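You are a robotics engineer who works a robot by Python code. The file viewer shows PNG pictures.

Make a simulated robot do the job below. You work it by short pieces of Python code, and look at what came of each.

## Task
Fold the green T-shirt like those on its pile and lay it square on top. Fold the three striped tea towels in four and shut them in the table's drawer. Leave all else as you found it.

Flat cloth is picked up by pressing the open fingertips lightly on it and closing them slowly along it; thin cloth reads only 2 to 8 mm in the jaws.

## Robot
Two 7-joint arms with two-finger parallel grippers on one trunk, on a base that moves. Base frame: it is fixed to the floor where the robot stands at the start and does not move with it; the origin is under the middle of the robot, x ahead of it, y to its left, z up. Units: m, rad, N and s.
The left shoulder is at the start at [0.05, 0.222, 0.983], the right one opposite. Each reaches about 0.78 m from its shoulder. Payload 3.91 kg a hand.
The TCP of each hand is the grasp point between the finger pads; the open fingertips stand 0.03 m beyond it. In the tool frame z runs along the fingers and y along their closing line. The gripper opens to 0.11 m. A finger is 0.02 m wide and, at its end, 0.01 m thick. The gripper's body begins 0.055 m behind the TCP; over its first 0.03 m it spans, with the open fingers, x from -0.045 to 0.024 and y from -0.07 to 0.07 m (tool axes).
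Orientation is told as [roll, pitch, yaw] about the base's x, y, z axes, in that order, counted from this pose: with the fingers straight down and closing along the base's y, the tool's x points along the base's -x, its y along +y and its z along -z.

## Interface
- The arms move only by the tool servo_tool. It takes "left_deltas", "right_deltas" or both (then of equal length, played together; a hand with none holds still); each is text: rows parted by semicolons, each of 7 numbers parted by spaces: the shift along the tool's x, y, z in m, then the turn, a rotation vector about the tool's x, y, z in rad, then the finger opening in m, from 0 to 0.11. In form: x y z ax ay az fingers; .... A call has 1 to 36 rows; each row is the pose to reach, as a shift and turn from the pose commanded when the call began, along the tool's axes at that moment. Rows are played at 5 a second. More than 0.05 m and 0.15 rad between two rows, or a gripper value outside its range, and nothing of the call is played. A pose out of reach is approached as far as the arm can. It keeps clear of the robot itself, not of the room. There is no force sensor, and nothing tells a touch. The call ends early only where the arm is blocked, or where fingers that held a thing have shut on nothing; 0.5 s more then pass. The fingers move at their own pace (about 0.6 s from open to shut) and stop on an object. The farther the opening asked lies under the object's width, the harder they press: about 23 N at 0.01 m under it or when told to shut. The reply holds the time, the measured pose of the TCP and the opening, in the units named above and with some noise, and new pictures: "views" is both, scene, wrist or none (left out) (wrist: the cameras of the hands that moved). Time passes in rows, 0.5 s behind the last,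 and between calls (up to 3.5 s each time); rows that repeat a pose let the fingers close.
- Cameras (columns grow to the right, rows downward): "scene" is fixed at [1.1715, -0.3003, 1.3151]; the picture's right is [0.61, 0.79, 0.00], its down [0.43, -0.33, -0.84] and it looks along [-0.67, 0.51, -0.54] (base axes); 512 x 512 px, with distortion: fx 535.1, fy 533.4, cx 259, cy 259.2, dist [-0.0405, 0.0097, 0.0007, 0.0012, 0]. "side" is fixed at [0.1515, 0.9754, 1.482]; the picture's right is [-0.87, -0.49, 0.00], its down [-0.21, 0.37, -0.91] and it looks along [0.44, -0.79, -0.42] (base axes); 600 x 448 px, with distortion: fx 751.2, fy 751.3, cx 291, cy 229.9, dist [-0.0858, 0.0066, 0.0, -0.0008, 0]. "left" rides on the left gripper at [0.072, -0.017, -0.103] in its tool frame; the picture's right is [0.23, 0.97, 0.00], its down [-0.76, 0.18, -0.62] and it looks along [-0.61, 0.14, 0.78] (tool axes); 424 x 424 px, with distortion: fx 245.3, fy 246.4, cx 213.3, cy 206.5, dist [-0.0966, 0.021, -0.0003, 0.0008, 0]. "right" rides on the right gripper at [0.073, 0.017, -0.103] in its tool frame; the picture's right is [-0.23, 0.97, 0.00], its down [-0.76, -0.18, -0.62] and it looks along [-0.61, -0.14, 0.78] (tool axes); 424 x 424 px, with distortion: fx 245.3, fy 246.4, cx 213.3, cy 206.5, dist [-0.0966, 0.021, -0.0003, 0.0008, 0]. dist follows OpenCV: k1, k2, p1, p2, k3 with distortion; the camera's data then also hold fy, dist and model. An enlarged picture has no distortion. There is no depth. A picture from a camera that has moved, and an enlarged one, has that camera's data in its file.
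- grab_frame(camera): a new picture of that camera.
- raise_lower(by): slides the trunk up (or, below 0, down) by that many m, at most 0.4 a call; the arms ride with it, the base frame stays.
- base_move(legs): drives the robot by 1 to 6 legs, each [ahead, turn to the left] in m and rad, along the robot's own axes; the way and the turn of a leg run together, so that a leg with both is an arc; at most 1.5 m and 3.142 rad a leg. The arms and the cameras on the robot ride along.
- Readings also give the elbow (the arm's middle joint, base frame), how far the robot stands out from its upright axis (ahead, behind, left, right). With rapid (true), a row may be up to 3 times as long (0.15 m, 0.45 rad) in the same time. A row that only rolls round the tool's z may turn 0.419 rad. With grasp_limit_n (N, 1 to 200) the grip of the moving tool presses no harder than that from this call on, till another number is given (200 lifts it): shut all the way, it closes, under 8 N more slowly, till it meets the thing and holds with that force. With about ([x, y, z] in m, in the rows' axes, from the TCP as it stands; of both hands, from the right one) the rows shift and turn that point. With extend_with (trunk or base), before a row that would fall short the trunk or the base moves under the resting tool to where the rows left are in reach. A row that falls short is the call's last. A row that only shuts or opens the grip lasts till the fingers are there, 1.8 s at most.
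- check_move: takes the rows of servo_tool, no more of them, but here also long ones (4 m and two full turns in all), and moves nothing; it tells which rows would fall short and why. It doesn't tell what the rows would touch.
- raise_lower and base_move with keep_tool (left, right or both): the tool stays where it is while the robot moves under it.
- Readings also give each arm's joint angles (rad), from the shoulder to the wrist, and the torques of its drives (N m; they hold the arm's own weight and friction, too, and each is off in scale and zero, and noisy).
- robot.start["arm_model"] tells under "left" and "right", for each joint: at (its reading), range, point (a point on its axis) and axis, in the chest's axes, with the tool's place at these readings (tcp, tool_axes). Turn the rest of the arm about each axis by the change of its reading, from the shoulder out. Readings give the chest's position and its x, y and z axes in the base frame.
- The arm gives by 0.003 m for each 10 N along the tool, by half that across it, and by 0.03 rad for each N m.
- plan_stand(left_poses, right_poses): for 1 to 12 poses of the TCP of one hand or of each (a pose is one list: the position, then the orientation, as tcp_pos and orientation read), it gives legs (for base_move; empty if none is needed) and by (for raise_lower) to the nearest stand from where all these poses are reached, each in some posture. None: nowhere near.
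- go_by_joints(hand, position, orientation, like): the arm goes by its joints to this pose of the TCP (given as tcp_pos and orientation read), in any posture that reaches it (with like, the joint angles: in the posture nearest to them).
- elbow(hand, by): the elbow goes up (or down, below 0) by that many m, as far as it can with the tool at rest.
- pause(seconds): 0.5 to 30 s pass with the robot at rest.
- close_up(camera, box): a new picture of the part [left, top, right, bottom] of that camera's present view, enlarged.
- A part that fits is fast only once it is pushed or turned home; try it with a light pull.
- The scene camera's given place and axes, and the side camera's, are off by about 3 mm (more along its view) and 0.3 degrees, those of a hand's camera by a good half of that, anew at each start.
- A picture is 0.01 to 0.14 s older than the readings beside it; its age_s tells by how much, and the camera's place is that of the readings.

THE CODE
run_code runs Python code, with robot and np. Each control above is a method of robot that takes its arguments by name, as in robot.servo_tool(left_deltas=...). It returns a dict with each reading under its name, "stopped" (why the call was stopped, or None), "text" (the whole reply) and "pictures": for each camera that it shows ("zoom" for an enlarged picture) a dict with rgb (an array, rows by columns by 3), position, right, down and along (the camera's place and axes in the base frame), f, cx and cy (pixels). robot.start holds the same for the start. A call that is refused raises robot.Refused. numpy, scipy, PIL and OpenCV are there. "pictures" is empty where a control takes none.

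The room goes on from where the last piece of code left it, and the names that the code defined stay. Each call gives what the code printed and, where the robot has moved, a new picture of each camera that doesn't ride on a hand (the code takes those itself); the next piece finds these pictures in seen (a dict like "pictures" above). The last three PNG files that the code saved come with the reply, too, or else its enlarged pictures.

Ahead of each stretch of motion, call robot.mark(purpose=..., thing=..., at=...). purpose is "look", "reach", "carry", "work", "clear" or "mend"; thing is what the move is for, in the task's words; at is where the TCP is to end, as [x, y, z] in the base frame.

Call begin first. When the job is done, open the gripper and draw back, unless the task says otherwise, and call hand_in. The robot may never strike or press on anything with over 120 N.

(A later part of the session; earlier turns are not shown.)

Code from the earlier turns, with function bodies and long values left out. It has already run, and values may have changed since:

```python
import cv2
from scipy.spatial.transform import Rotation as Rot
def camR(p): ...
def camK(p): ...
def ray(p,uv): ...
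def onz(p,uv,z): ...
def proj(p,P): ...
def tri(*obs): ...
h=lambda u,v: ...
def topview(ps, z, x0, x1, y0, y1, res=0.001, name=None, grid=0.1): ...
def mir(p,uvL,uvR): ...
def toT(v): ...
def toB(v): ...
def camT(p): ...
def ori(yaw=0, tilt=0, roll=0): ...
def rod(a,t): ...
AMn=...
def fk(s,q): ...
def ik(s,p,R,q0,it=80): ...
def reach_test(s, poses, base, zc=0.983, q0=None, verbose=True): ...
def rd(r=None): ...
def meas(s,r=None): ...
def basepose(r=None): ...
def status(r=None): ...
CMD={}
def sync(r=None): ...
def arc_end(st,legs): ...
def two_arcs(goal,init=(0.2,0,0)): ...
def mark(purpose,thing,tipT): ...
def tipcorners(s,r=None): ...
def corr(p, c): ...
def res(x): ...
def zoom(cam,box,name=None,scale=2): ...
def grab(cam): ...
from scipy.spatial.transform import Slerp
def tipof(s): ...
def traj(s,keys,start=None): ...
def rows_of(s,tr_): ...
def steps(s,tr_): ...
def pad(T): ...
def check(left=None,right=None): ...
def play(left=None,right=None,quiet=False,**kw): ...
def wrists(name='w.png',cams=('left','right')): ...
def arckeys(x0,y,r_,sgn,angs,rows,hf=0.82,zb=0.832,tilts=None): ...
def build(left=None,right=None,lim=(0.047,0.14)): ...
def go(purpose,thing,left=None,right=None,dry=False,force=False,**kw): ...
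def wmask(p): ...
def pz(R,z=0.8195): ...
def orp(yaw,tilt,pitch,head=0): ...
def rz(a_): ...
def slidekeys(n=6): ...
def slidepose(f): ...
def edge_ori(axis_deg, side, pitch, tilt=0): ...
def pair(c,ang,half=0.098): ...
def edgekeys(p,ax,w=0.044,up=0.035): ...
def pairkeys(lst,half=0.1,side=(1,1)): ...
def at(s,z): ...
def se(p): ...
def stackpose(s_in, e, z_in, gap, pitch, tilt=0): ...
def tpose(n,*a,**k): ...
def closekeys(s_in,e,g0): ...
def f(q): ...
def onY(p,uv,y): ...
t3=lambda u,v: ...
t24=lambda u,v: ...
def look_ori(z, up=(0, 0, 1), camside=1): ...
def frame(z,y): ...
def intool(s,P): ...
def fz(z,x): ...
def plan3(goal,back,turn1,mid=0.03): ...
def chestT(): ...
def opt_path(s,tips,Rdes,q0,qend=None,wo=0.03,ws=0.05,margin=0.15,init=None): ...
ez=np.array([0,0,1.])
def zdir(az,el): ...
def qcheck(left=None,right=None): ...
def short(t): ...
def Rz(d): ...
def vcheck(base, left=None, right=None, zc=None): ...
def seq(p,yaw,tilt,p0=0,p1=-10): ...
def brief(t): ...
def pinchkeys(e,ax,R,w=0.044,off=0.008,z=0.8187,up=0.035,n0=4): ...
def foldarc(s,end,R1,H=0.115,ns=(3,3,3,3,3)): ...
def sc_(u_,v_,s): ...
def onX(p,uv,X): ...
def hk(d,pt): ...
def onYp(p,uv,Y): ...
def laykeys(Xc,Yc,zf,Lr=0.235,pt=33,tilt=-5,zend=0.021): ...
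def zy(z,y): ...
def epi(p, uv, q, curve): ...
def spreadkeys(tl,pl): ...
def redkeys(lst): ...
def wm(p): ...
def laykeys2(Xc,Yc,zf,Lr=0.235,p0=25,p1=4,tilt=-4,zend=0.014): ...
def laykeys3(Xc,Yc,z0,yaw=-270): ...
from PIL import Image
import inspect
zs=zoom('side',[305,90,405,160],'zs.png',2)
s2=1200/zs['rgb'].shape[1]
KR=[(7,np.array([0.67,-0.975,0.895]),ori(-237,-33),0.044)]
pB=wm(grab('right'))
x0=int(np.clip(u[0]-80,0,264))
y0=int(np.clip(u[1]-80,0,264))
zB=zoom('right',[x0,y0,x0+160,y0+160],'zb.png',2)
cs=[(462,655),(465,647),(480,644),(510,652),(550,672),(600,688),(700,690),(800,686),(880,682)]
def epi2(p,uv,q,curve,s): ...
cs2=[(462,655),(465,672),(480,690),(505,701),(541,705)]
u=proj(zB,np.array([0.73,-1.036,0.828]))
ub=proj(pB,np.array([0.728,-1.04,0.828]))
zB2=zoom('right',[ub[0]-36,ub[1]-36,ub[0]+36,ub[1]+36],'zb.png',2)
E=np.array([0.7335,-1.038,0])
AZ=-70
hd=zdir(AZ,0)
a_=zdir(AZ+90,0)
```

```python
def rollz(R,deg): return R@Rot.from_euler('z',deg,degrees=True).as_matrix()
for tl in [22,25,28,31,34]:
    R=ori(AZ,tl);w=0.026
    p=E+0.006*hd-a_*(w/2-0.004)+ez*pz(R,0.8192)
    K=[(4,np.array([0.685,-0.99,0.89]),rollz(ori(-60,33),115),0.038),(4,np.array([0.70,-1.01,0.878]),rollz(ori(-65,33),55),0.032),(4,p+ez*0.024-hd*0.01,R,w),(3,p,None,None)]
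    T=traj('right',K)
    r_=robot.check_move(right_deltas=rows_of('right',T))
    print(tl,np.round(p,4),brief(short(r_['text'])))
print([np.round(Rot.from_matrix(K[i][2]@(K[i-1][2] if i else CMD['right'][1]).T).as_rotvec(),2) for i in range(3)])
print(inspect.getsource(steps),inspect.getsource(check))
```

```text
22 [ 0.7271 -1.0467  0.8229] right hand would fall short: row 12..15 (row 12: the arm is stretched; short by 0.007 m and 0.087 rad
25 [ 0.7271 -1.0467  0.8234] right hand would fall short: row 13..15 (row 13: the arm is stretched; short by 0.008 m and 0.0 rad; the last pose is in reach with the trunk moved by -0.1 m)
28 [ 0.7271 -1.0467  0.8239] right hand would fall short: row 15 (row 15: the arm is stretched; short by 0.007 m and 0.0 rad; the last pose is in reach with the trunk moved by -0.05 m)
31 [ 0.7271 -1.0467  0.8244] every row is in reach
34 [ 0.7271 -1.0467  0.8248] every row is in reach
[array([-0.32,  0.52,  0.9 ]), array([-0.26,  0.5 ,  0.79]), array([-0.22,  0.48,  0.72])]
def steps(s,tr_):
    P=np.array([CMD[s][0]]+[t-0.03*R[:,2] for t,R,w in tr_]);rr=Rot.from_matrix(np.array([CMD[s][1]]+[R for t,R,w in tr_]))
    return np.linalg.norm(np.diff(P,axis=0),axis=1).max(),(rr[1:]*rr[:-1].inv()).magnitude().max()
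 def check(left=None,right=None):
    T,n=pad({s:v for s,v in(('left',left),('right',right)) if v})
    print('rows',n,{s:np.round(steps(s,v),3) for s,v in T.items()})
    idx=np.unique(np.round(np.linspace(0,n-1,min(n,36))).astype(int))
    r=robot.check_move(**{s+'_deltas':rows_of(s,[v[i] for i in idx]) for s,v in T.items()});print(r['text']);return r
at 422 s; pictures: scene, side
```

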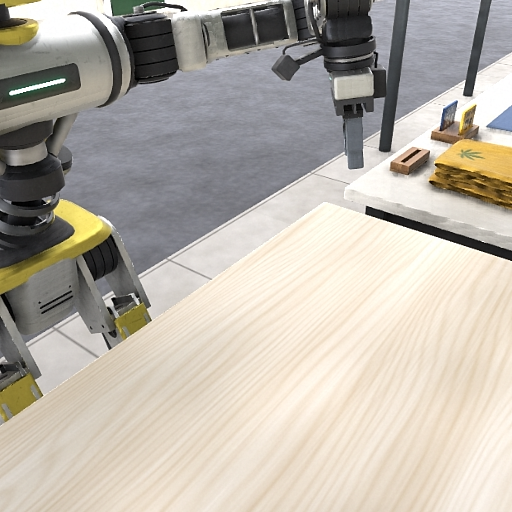

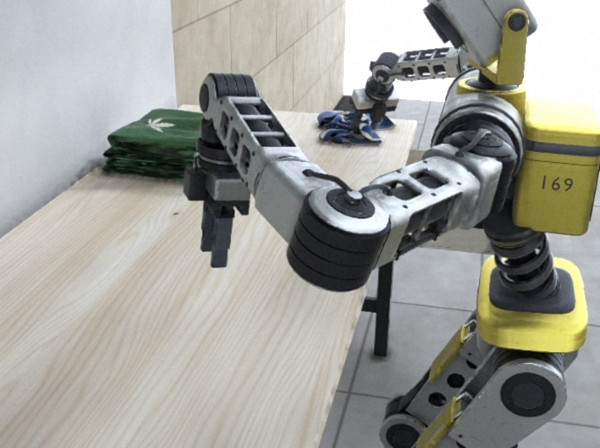

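```python
R=ori(AZ,32);w=0.026
pg=E+0.006*hd-a_*(w/2-0.004)+ez*pz(R,0.8192)
K=[(4,np.array([0.685,-0.99,0.89]),rollz(ori(-60,33),115),0.038),(4,np.array([0.70,-1.01,0.878]),rollz(ori(-65,33),55),0.032),(5,pg+ez*0.024-hd*0.012,R,w)]
r=go('reach','blue striped tea towel',None,K,rapid=True)
pC=wm(grab('right'))
ub=proj(pC,np.array([0.727,-1.042,0.832]));zC=zoom('right',[ub[0]-60,ub[1]-60,ub[0]+60,ub[1]+60],'zb.png',2)
im=Image.open('zb.png').convert('RGB');im=np.array(im)
def fingerpts(tip,R,w):
    out=[]
    for sg in(-1,1):
        out.append([tip+R[:,1]*sg*(w/2+dy)+R[:,0]*dx for dx,dy in[(-.01,0),(.01,0),(.01,.01),(-.01,.01)]])
    return np.array(out)
for F in fingerpts(pg,R,w): cv2.polylines(im,[np.int32(proj(zC,F)*2)],True,(255,0,0),1)
for P in [(0.7332,-1.0382,0.831),(0.7141,-1.0384,0.8202),(0.738,-1.0512,0.8227)]: cv2.circle(im,tuple(np.int32(proj(zC,np.array(P))*2)),4,(0,255,0),1)
Image.fromarray(im).save('zb.png')
```

```text
rows 13 {'right': array([0.012, 0.316])}
every row is in reach
left tip [0.72   0.0498 1.02  ] yaw/tilt/roll [34.9  7.7 -0.2] w 0.0403 q [ 1.71  1.22 -1.4   2.11 -1.51  1.8  -1.62] elb [0.52 0.25 1.17]
right tip [ 0.7241 -1.035   0.8489] yaw/tilt/roll [-69.9  32.1   0.2] w 0.025 q [ 1.41  1.27 -1.89  0.71 -1.64  0.79 -2.34] elb [ 0.47 -0.75  1.12]
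t 424.9 base [ 0.3338 -0.2423 -1.3844] chest z 1.1477 stopped: None
lag {'right': array([0.0009, 0.0004, 0.0004])}
at 425 s; pictures: scene, side, zb.png
```

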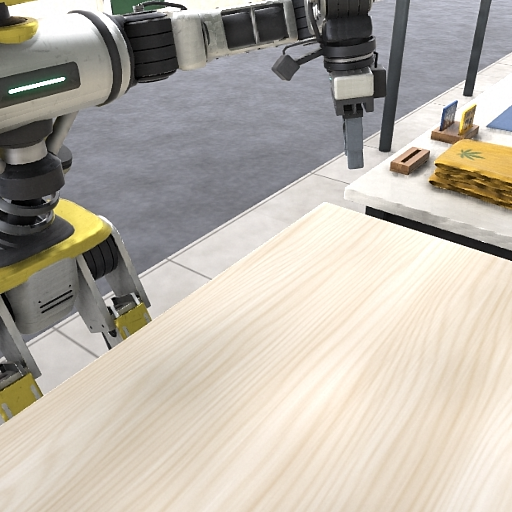

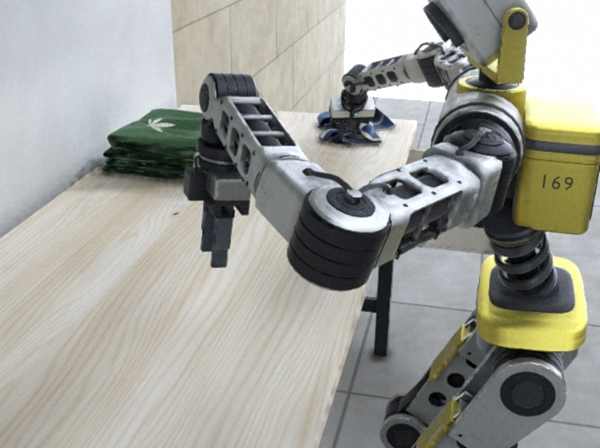

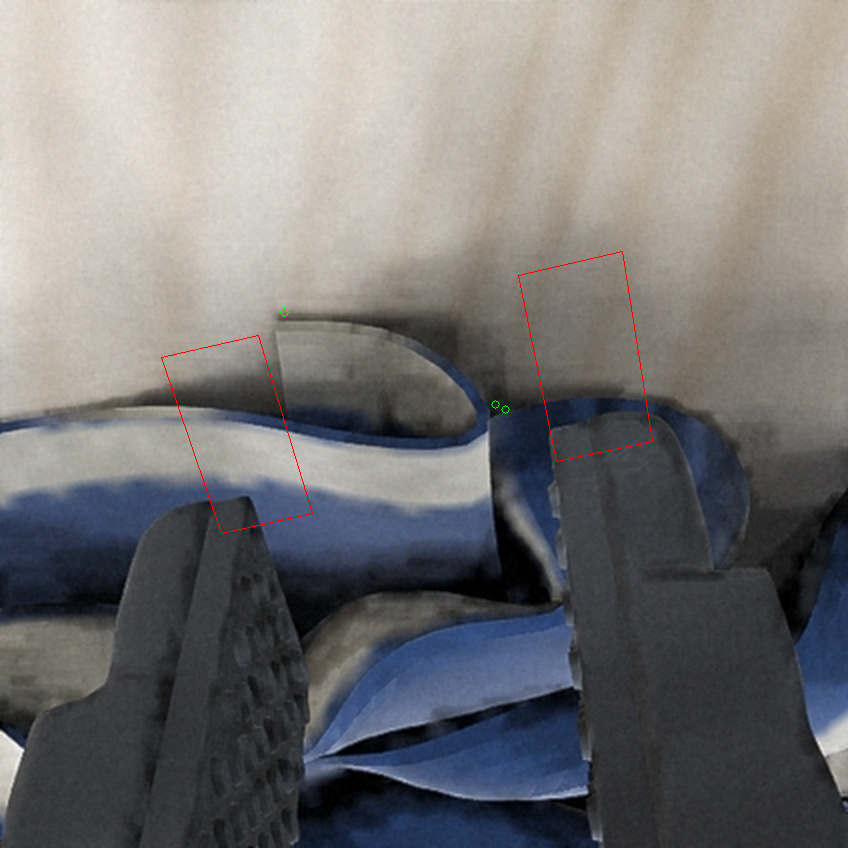

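```python
AZ=-60;hd=zdir(AZ,0);a_=zdir(AZ+90,0);R=ori(AZ,32);w=0.031
inner=np.array([0.7150,-1.0572,0])
pg=inner+a_*w/2+ez*pz(R,0.8190)
ax=-a_
K=[(3,pg+ez*0.014-hd*0.002,R,w),(3,pg,None,w),(1,None,None,None),(4,pg+ax*(w-0.013)/2,None,0.013),(2,pg+ax*(w-0.006)/2,None,0.0),(1,None,None,0.0),(4,pg+ax*(w-0.006)/2+[0,0.02,0.035],None,None)]
r=go('reach','blue striped tea towel',None,K)
pD=wm(grab('right'))
Image.fromarray(pD['rgb']).resize((848,848),Image.LANCZOS).save('a.png')
zs3=zoom('side',[305,85,405,160],'zs.png',2)
```

```text
rows 18 {'right': array([0.014, 0.071])}
every row is in reach
left tip [0.72   0.0498 1.02  ] yaw/tilt/roll [34.9  7.7 -0.2] w 0.0403 q [ 1.71  1.22 -1.4   2.11 -1.51  1.8  -1.62] elb [0.52 0.25 1.17]
right tip [ 0.7182 -1.0359  0.8601] yaw/tilt/roll [-60.1  32.2   0.2] w 0.0036 q [ 1.41  1.36 -1.82  0.79 -1.6   0.76 -2.56] elb [ 0.45 -0.75  1.13]
t 428.9 base [ 0.3338 -0.2423 -1.3844] chest z 1.1477 stopped: None
lag {'right': array([ 0.0004, -0.0001,  0.0008])}
at 429 s; pictures: scene, side, a.png, zs.png
```

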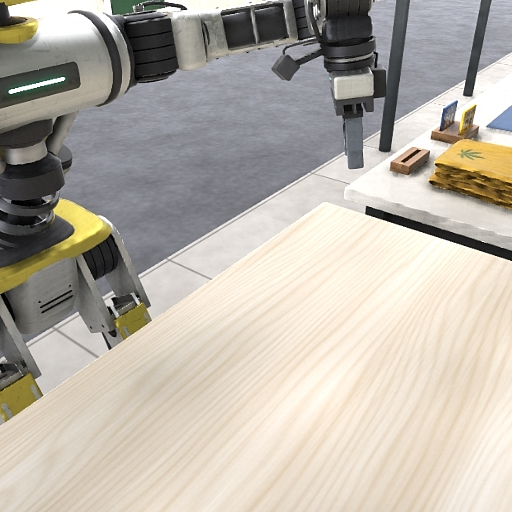

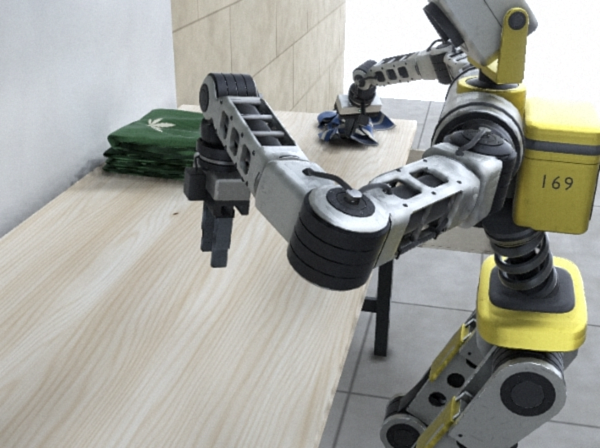

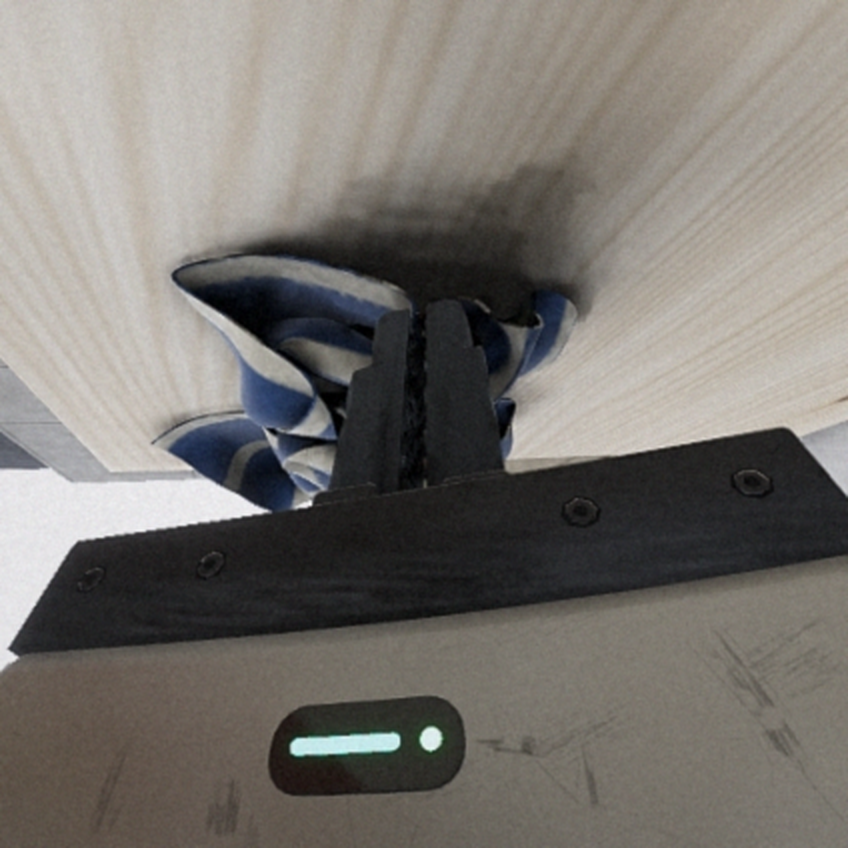

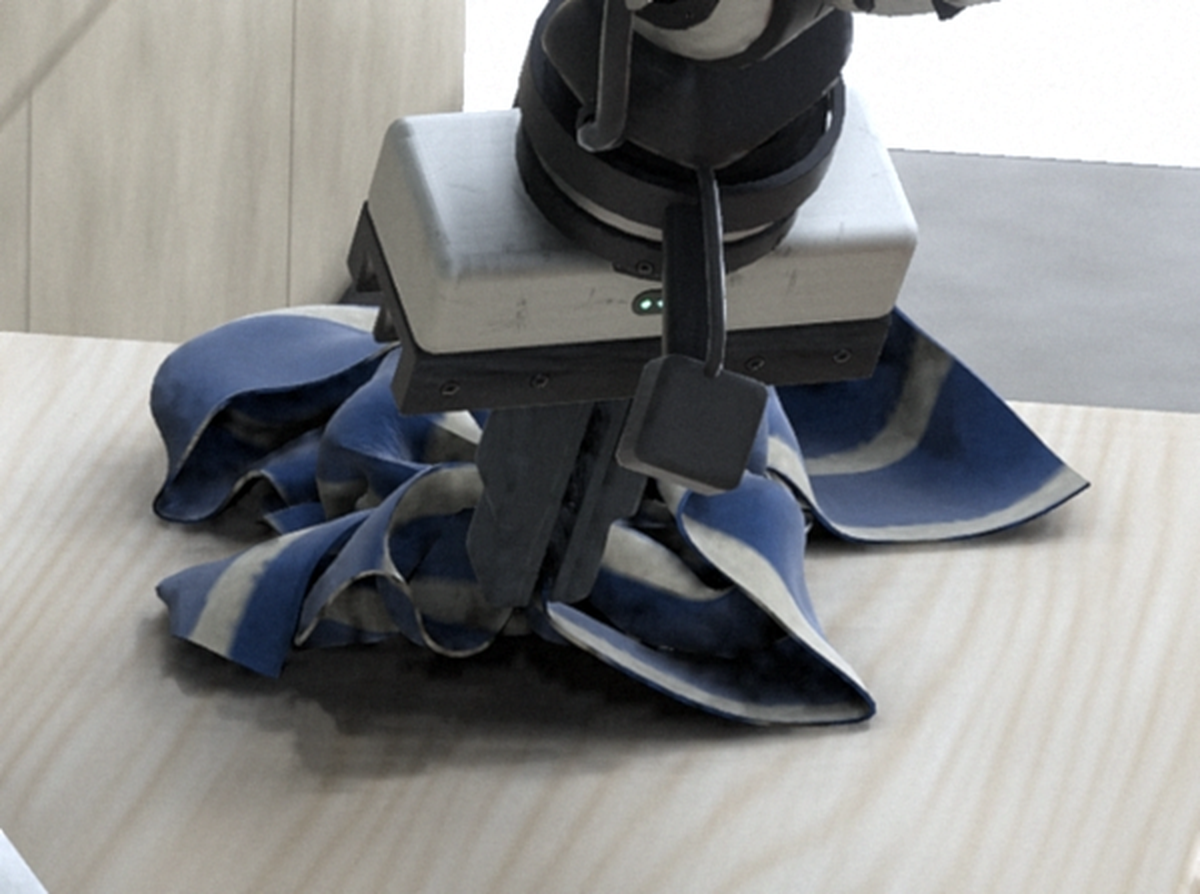

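```python
up=np.array([0,0,1.])
RLa=fz(zdir(-58,-24),up)
KR=[(4,np.array([0.715,-1.02,1.01]),ori(-60,40),None),
    (5,np.array([0.71,-0.96,1.19]),orp(-90,0,0,-55)@np.eye(3) if False else fz(zdir(-52,-42),[-0.2,0.5,-0.8]),None),
    (5,np.array([0.73,-0.80,1.34]),fz(zdir(-38,-35),[0.1,0.8,-0.55]),None),
    (6,np.array([0.78,-0.55,1.40]),fz(zdir(-10,-32),[0,1,-0.15]),None),
    (9,np.array([0.83,-0.26,1.39]),orp(-90,-15,58),None)]
print(qcheck(None,KR))
KL=[(8,None,None,None),(10,np.array([0.71,0.03,1.01]),Slerp([0,1],Rot.from_matrix([CMD['left'][1],RLa]))(0.5).as_matrix(),0.04),(11,np.array([0.70,-0.01,0.98]),RLa,0.04)]
print(qcheck(KL,KR))
T=build(KL,KR);print({s:len(v) for s,v in T.items()})
```

```text
(30, 'every row is in reach')
(30, 'every row is in reach')
{'left': 29, 'right': 30}
at 429 s; pictures: scene, side
```

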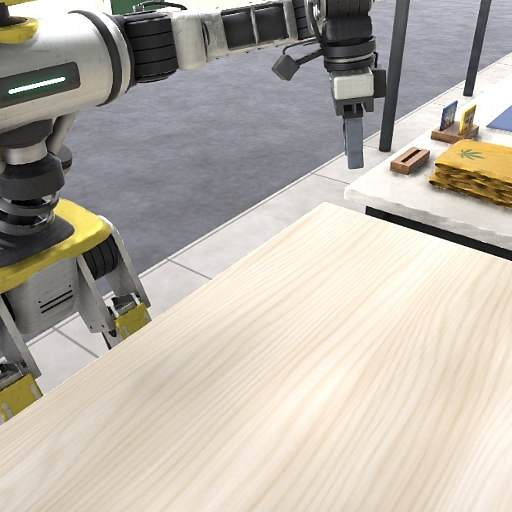

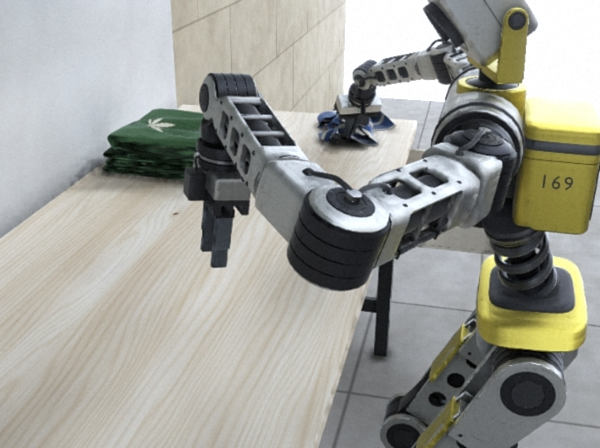

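```python
T=build(KL,KR);mark('carry','blue striped tea towel',np.array([0.83,-0.26,1.39])-0.03*orp(-90,-15,58)[:,2])
r=play(**T)
pc=grab('scene');ps=grab('side');pl=wm(grab('left'))
Image.fromarray(pc['rgb']).resize((1024,1024),Image.LANCZOS).save('scene.png')
Image.fromarray(ps['rgb']).resize((1200,896),Image.LANCZOS).save('side.png')
Image.fromarray(pl['rgb']).resize((848,848),Image.LANCZOS).save('a.png')
```

```text
left tip [ 0.7005 -0.0098  0.9795] yaw/tilt/roll [122.  -66.   -0.1] w 0.0403 q [ 1.43  1.83 -1.76  2.27 -0.56  0.51 -1.38] elb [0.34 0.27 1.15]
right tip [ 0.83   -0.2598  1.3899] yaw/tilt/roll [-77.   -7.6  58.9] w 0.0034 q [ 2.25  0.31 -1.2   1.41 -1.78  1.53 -0.58] elb [ 0.6  -0.55  1.33]
t 435.4 base [ 0.3338 -0.2423 -1.3844] chest z 1.1464 stopped: None
lag {'left': array([ 0.0004,  0.0002, -0.0005]), 'right': array([ 0.0001,  0.0002, -0.0001])}
at 437 s; pictures: scene, side, scene.png, side.png, a.png
```

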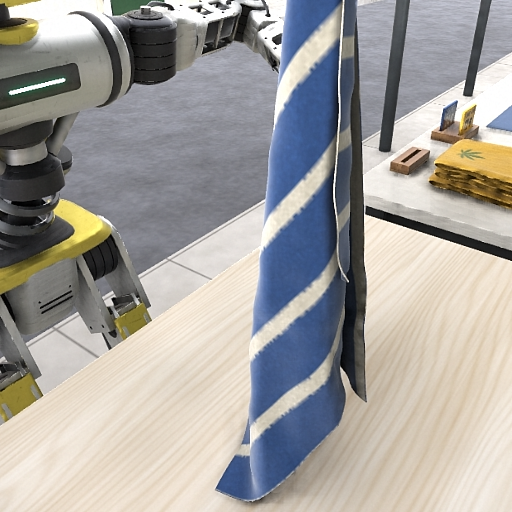

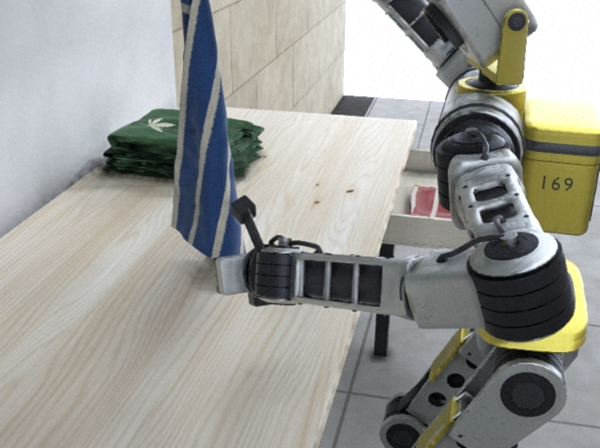

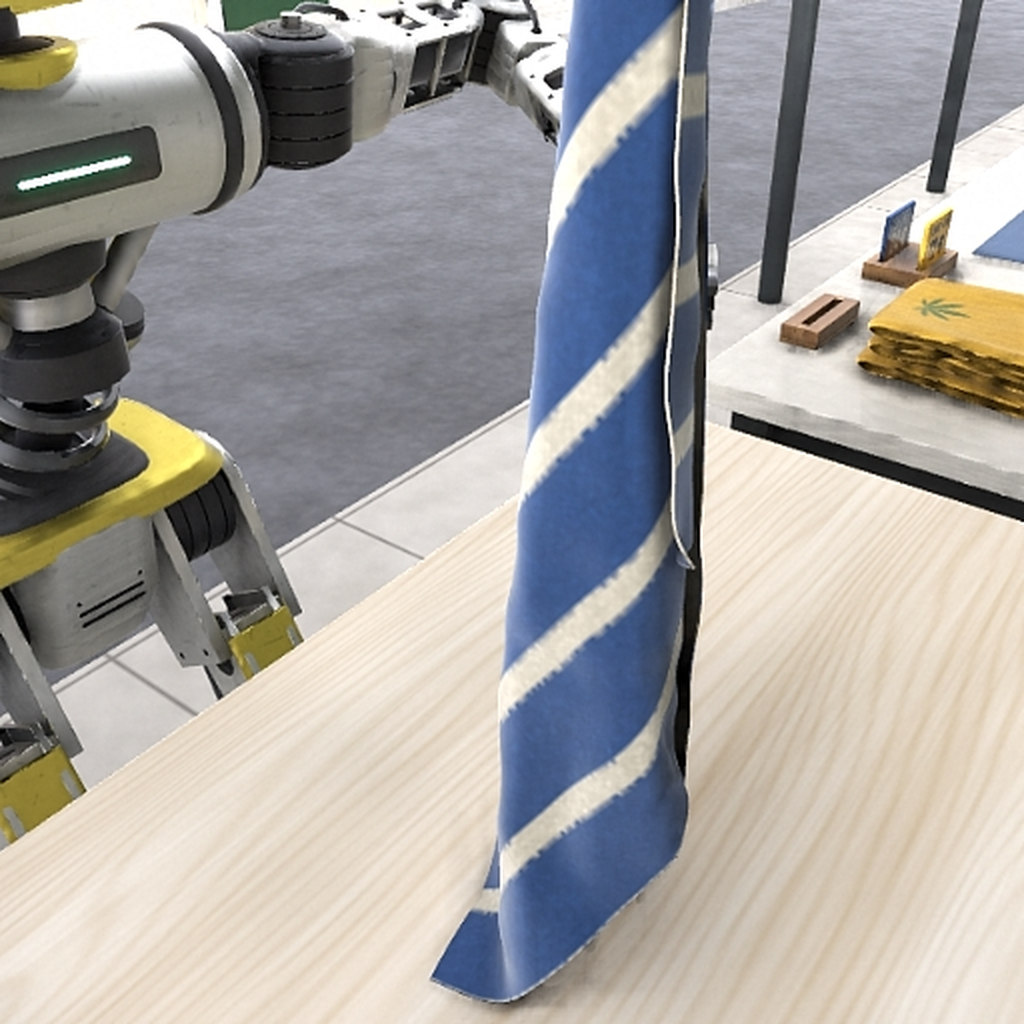

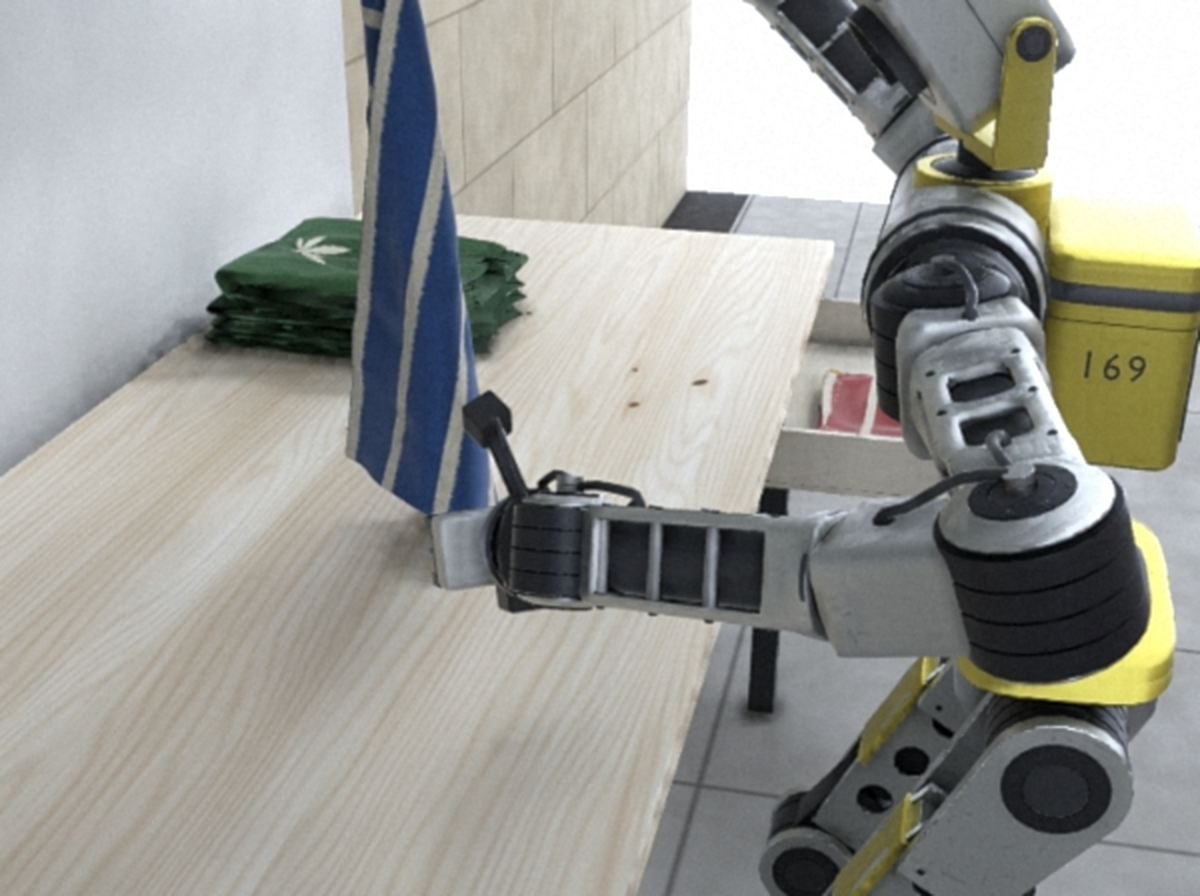

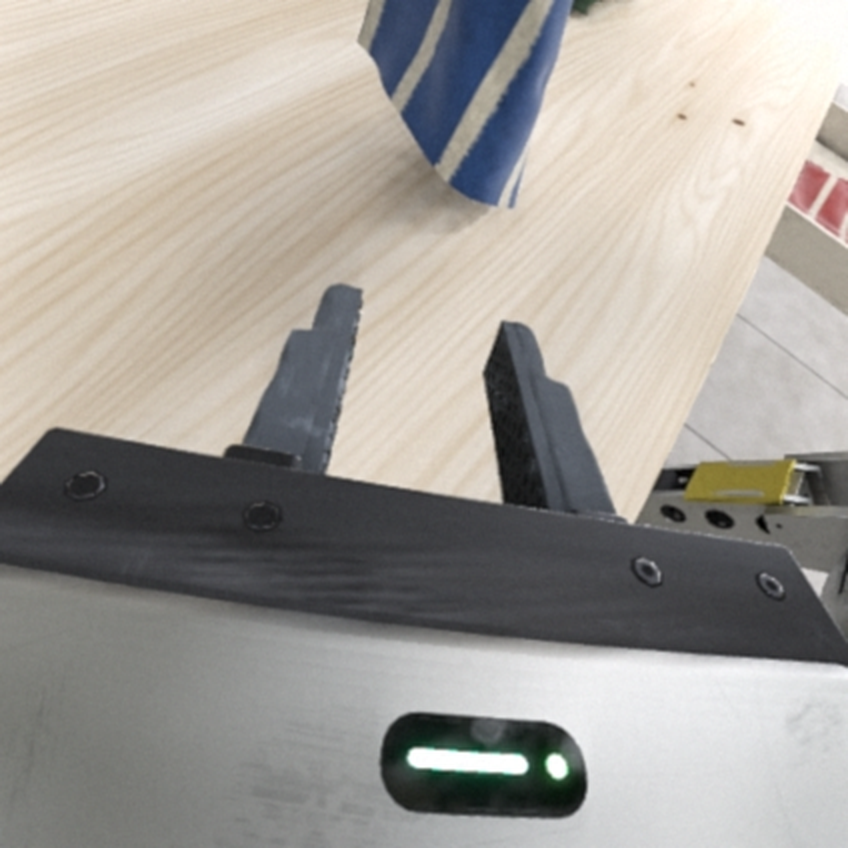

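```python
pc=grab('scene');ps=grab('side');pl=wm(grab('left'))
zc1=zoom('scene',[290,270,430,450],'zc.png',1.6)
zs1=zoom('side',[150,150,270,270],'zs.png',1.6)
zl1=zoom('left',[150,0,300,150],'zl.png',2)
print([z['rgb'].shape for z in (zc1,zs1,zl1)])
```

```text
[(512, 512, 3), (447, 600, 3), (424, 424, 3)]
at 438 s; pictures: zc.png, zs.png, zl.png
```

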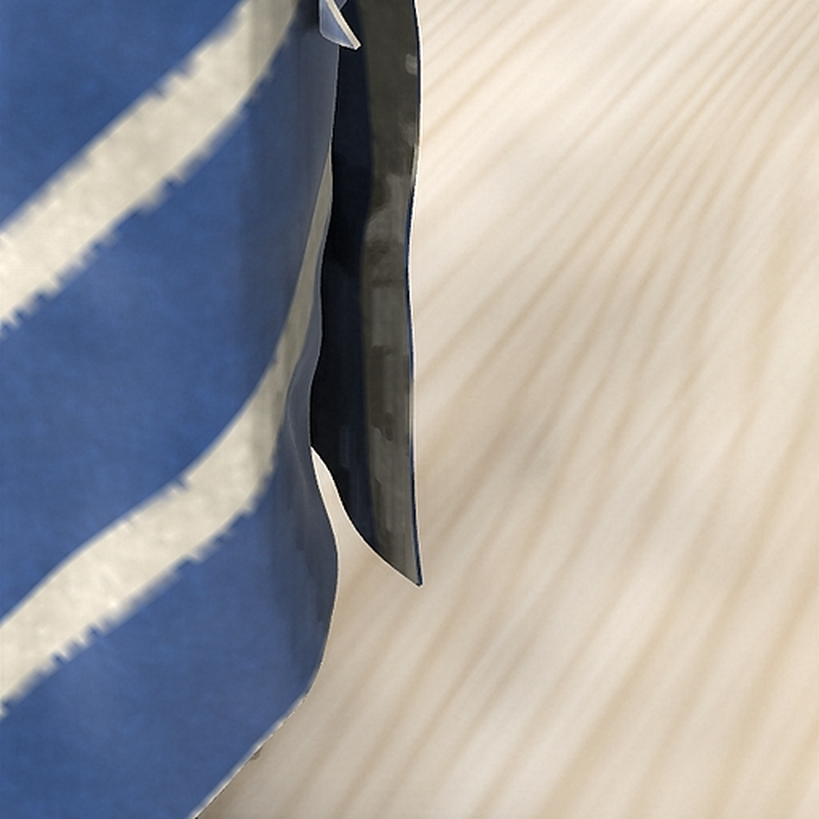

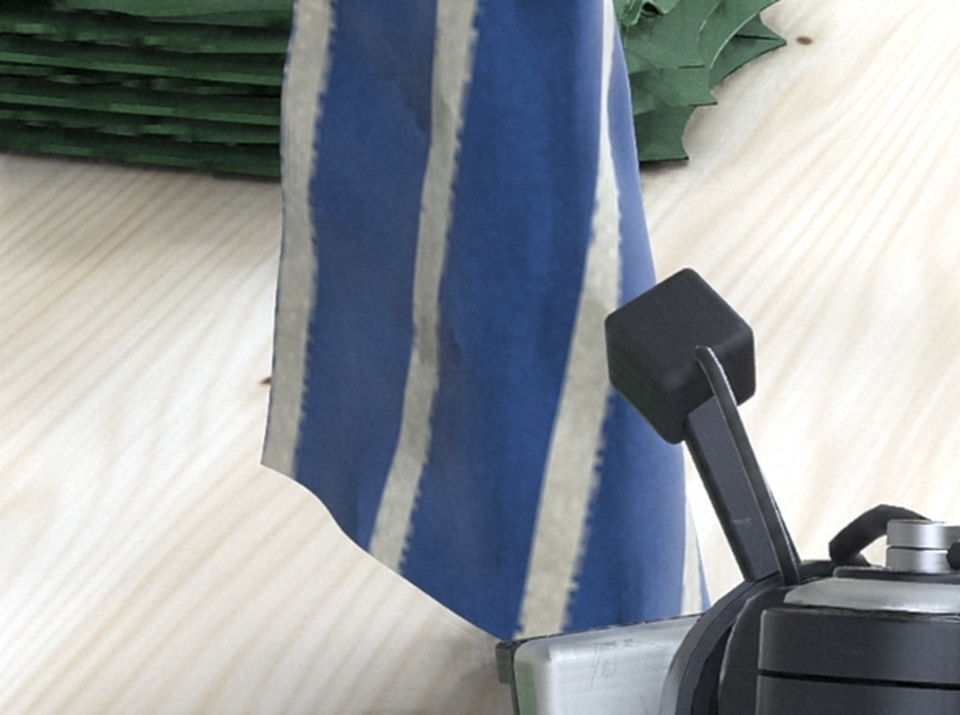

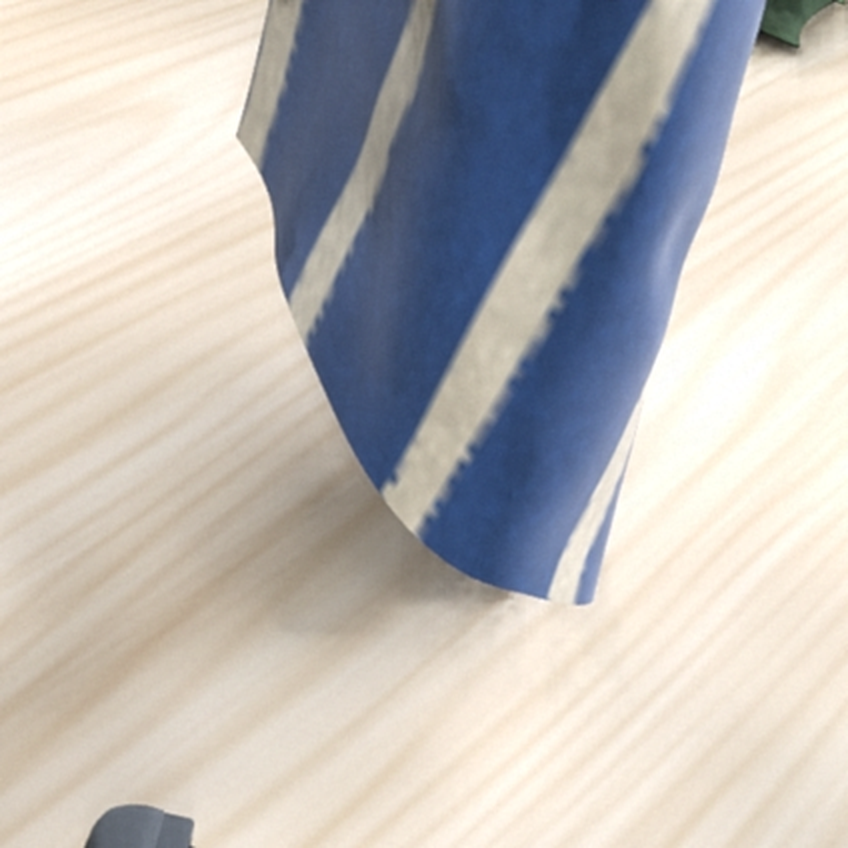

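```python
B=tri((zc1,sc_(422,586,1.6)),(zs1,sc_(261,463,1.6)),(zl1,h(237,135)));print('B',B)
print('stripe1 end',tri((zs1,sc_(368,552,1.6)),(zl1,h(289,303))),tri((zs1,sc_(399,573,1.6)),(zl1,h(307,348))))
print('white inner end',tri((zs1,sc_(295,479,1.6)),(zl1,h(260,170)),(zc1,sc_(381,558,1.6))))
def epi3(p,uv,s1,q,curve,s):
    c=np.array(curve,float);t=np.linspace(0,len(c)-1,400);C_=np.c_[np.interp(t,np.arange(len(c)),c[:,0]),np.interp(t,np.arange(len(c)),c[:,1])]
    best=min((tri((p,sc_(*uv,s1)),(q,sc_(*x,s))) for x in C_),key=lambda r:sum(r[1]));return np.round(best[0],4),best[1]
ce=[(422,586),(416,480),(412,350),(410,250),(417,170),(421,100),(416,0)]
for uv in [(268,420),(274,340),(280,240),(281,120),(295,10)]: print('long',epi3(zs1,uv,1.6,zc1,ce,1.6))
ch=[(422,586),(381,558),(352,525),(330,475),(311,445)]
for uv in [(290,477),(320,500),(345,533)]: print('short',epi3(zs1,uv,1.6,zc1,ch,1.6))
print('C',tri((pc,h(697,566)),(ps,h(366,135))))
```

```text
B (array([ 0.9046, -0.2447,  0.9126]), [0.0005, 0.0012, 0.0015])
stripe1 end (array([ 0.864 , -0.2235,  0.8964]), [0.0002, 0.0002]) (array([ 0.8511, -0.2156,  0.8943]), [0.0006, 0.0006])
white inner end (array([ 0.8926, -0.2409,  0.9104]), [0.0009, 0.0013, 0.0005])
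long (array([ 0.9017, -0.243 ,  0.9274]), [0.0, 0.0])
long (array([ 0.8984, -0.2442,  0.9536]), [0.0, 0.0])
long (array([ 0.8946, -0.2454,  0.9857]), [0.0, 0.0])
long (array([ 0.891 , -0.2441,  1.0244]), [0.0, 0.0])
long (array([ 0.8858, -0.2447,  1.0585]), [0.0012, 0.0012])
short (array([ 0.8948, -0.2406,  0.9102]), [0.0, 0.0])
short (array([ 0.8825, -0.2332,  0.9073]), [0.0, 0.0])
short (array([ 0.8698, -0.2203,  0.9037]), [0.0, 0.0])
C (array([ 0.9438, -0.4068,  1.1648]), [0.0098, 0.0098])
at 438 s; pictures: none, as the robot has not moved
```

```python
R0h=CMD['right'][1].copy()
Rzd=lambda d:Rot.from_euler('z',d,degrees=True).as_matrix()
for th,ro,tip in [(100,0,(0.76,-0.24,1.39)),(100,0,(0.72,-0.22,1.39)),(90,20,(0.76,-0.24,1.39)),(80,30,(0.78,-0.24,1.39)),(110,0,(0.72,-0.22,1.39))]:
    tip=np.array(tip);t0_=tipof('right')
    KR=[(5,t0_+(tip-t0_)*0.3+ez*0.02,rollz(Rzd(th*0.3)@R0h,-ro*0.3),None),(6,t0_+(tip-t0_)*0.75+ez*0.02,rollz(Rzd(th*0.75)@R0h,-ro*0.75),None),(6,tip,rollz(Rzd(th)@R0h,-ro),None)]
    print(th,ro,tip,brief(short(qcheck(None,KR)[1])))
for az in [-95,-105,-115]:
    Rl=fz(zdir(az,-24),up)
    print(az,brief(short(qcheck([(14,np.array([0.775,-0.06,0.975]),Rl,0.045),(5,np.array([0.735,-0.19,0.925]),None,None)],None)[1])))
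```

```text
100 0 [ 0.76 -0.24  1.39] right hand would fall short: row 17 (row 17: joint 6 at its end; short by 0.003 m and 0.052 rad; the last pose is in reach with the trunk moved by 0.05 m)
100 0 [ 0.72 -0.22  1.39] every row is in reach
90 20 [ 0.76 -0.24  1.39] every row is in reach
80 30 [ 0.78 -0.24  1.39] every row is in reach
110 0 [ 0.72 -0.22  1.39] every row is in reach
-95 every row is in reach
-105 every row is in reach
-115 every row is in reach
at 438 s; pictures: scene, side
```

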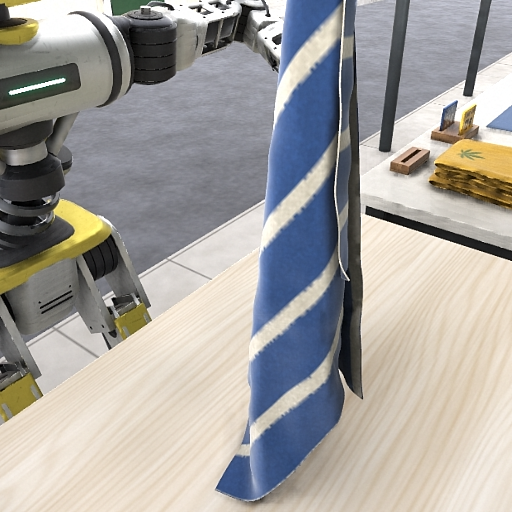

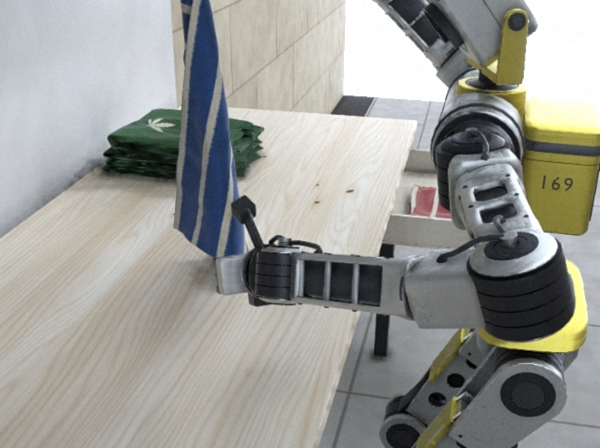

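```python
th,ro,tip=92,20,np.array([0.755,-0.24,1.39]);t0_=tipof('right')
KR=[(5,t0_+(tip-t0_)*0.3+ez*0.025,rollz(Rzd(th*0.3)@R0h,-ro*0.3),None),(7,t0_+(tip-t0_)*0.8+ez*0.028,rollz(Rzd(th*0.8)@R0h,-ro*0.8),None),(7,tip,rollz(Rzd(th)@R0h,-ro),None)]
KL=[(5,None,None,None),(14,np.array([0.735,-0.035,0.975]),fz(zdir(-93,-24),up),0.045)]
n,t=qcheck(KL,KR);print(t)
if 'every' in t:
    mark('work','blue striped tea towel',tip);r=play(**build(KL,KR))
    pl=wm(grab('left'));Image.fromarray(pl['rgb']).resize((848,848),Image.LANCZOS).save('a.png')
```

```text
every row is in reach
left tip [ 0.7355 -0.0355  0.9749] yaw/tilt/roll [ 87.3 -66.1   0.4] w 0.0434 q [ 1.46  1.34 -1.71  1.73 -0.42  1.14 -1.65] elb [0.48 0.26 1.13]
right tip [ 0.7546 -0.2403  1.3905] yaw/tilt/roll [25.   9.5 58.7] w 0.0034 q [ 2.01  0.1  -0.69  0.65 -0.99  1.9  -2.49] elb [ 0.64 -0.49  1.29]
t 442.5 base [ 0.3338 -0.2423 -1.3844] chest z 1.1464 stopped: None
lag {'left': array([ 0.0006, -0.0005, -0.0002]), 'right': array([-0.0005, -0.0004,  0.0005])}
at 443 s; pictures: scene, side, a.png
```

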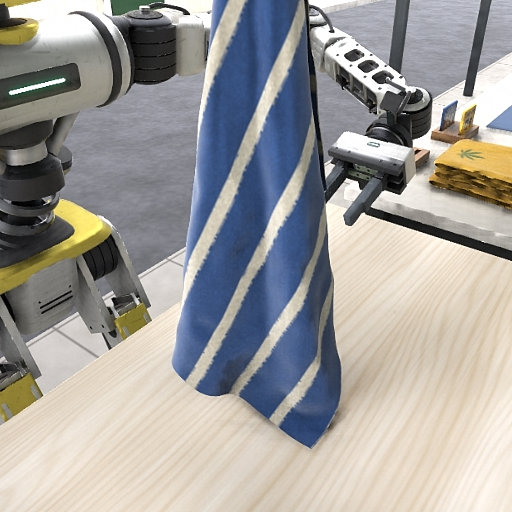

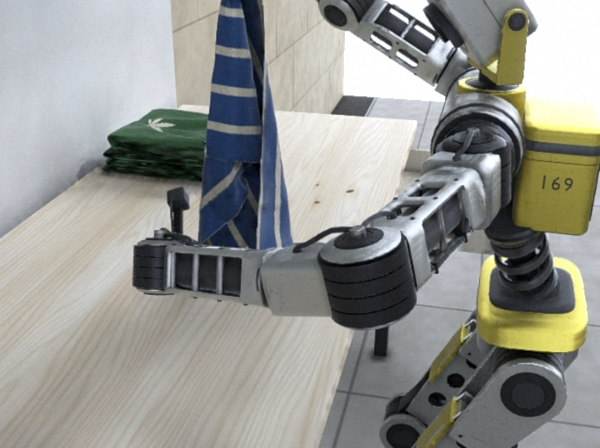

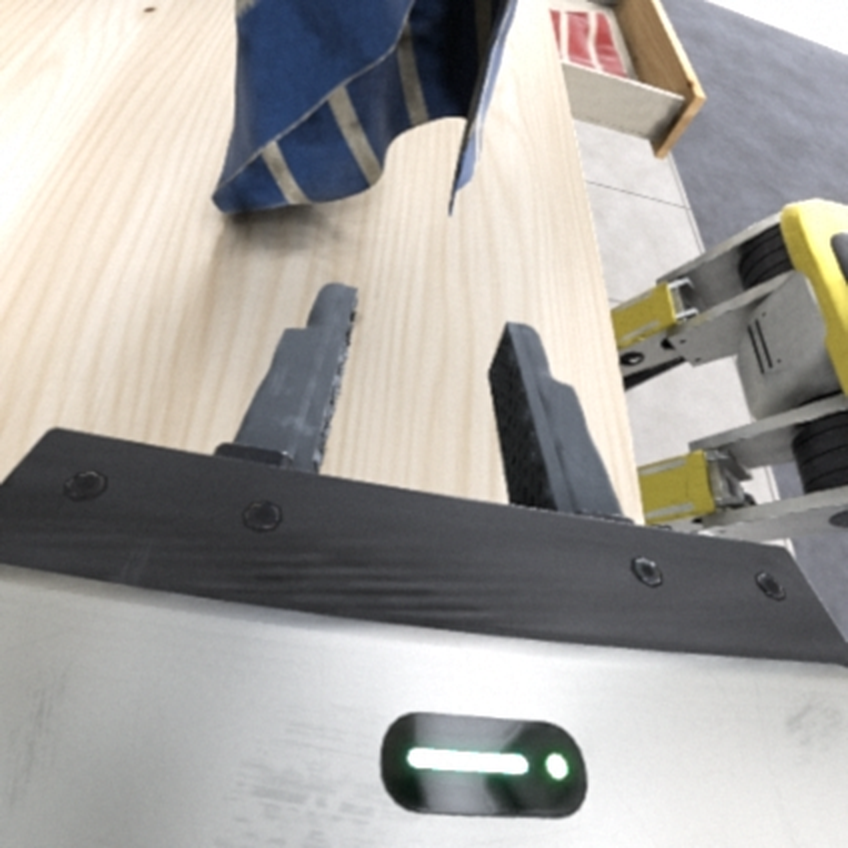

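```python
pl=wm(grab('left'));ps=grab('side');pr2=wm(grab('right'))
zl1=zoom('left',[170,0,300,130],'zl.png',2)
zs1=zoom('side',[215,130,325,260],'zs.png',1.6)
Image.fromarray(pr2['rgb']).resize((848,848),Image.LANCZOS).save('a.png')
for z in (0.89,0.90,0.91,0.92): P=onz(pl,h(450,214),z);print(np.round(P,4),proj(ps,P),proj(pr2,P)*2)
```

```text
[ 0.7085 -0.1931  0.89  ] [270.7785 263.1835] [-36.7463 148.6342]
[ 0.7108 -0.1809  0.9   ] [267.4507 261.0108] [-14.9688 154.028 ]
[ 0.7132 -0.1688  0.91  ] [264.0464 258.7878] [  6.1516 159.2027]
[ 0.7156 -0.1566  0.92  ] [260.5627 256.5129] [ 26.7096 164.2024]
at 444 s; pictures: zl.png, zs.png, a.png
```

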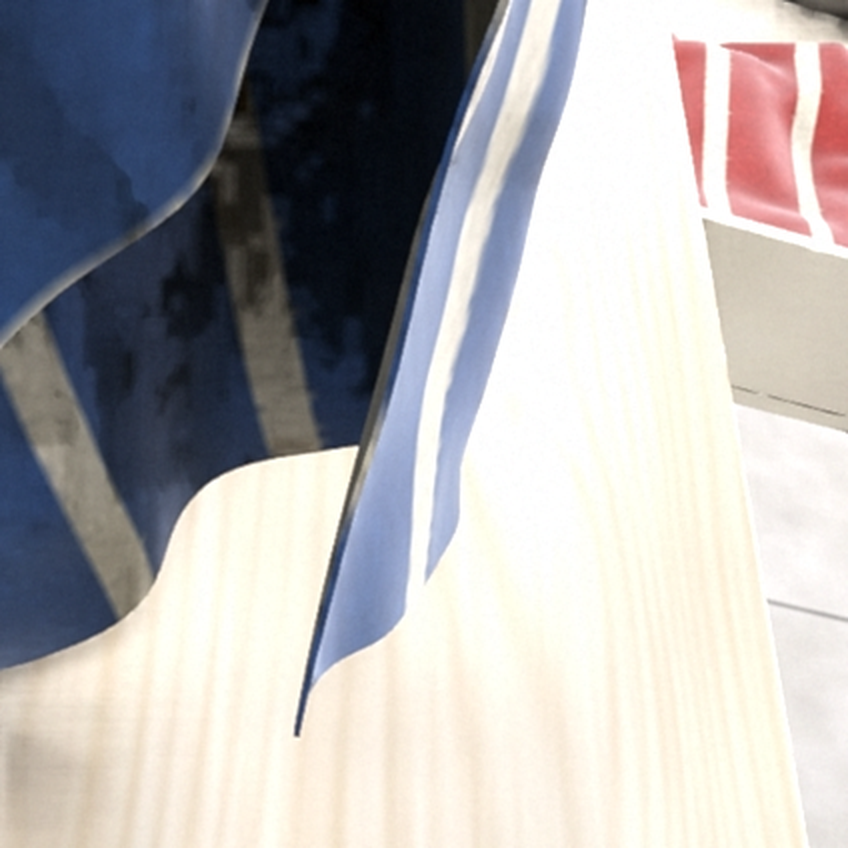

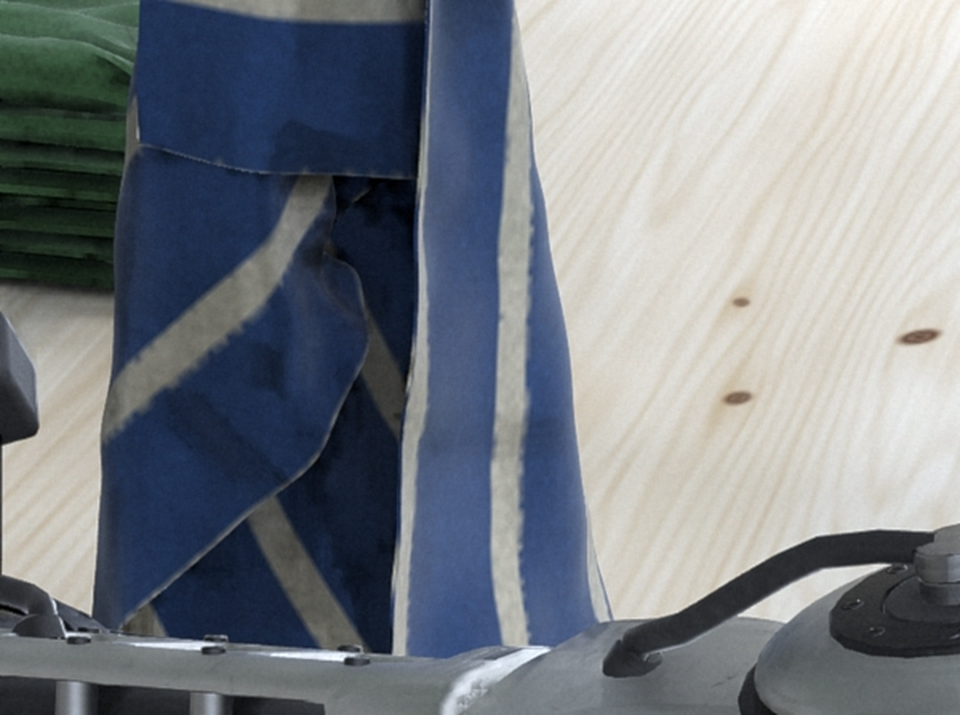

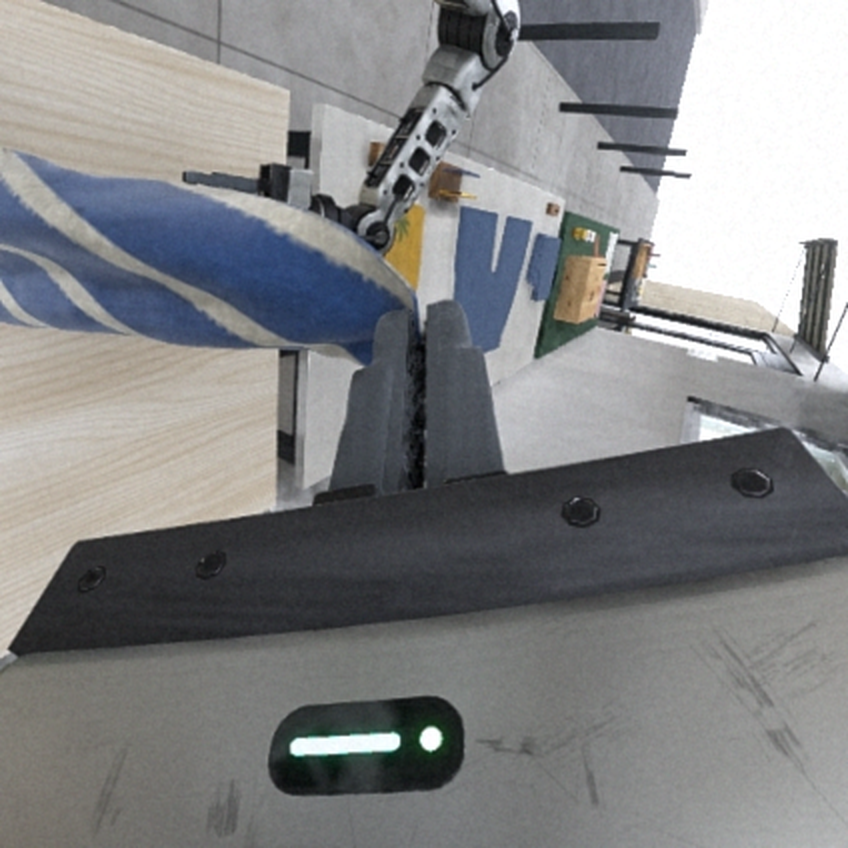

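```python
ce=[(391,720),(392,650),(397,550),(401,450),(410,370),(416,280),(417,180),(425,90),(426,0)]
for uv in [(297,735),(315,650),(332,570),(358,480),(385,400),(410,290),(430,210),(455,140),(508,0)]: print(uv,epi3(zl1,uv,2,zs1,ce,1.6))
print(onz(zl1,h(297,736),0.9126),onz(zl1,h(297,736),0.917))
```

```text
(297, 735) (array([ 0.7255, -0.1507,  0.917 ]), [0.0001, 0.0001])
(315, 650) (array([ 0.7259, -0.1538,  0.9323]), [0.0, 0.0])
(332, 570) (array([ 0.7261, -0.1574,  0.9446]), [0.0001, 0.0001])
(358, 480) (array([ 0.7255, -0.1591,  0.959 ]), [0.0, 0.0])
(385, 400) (array([ 0.7247, -0.1592,  0.9715]), [0.0, 0.0])
(410, 290) (array([ 0.7248, -0.1626,  0.9848]), [0.0001, 0.0001])
(430, 210) (array([ 0.7248, -0.1644,  0.9939]), [0.0001, 0.0001])
(455, 140) (array([ 0.724 , -0.1646,  1.0021]), [0.0001, 0.0001])
(508, 0) (array([ 0.7221, -0.165 ,  1.0169]), [0.0001, 0.0001])
[ 0.7246 -0.1556  0.9126] [ 0.7253 -0.1505  0.917 ]
at 444 s; pictures: none, as the robot has not moved
```

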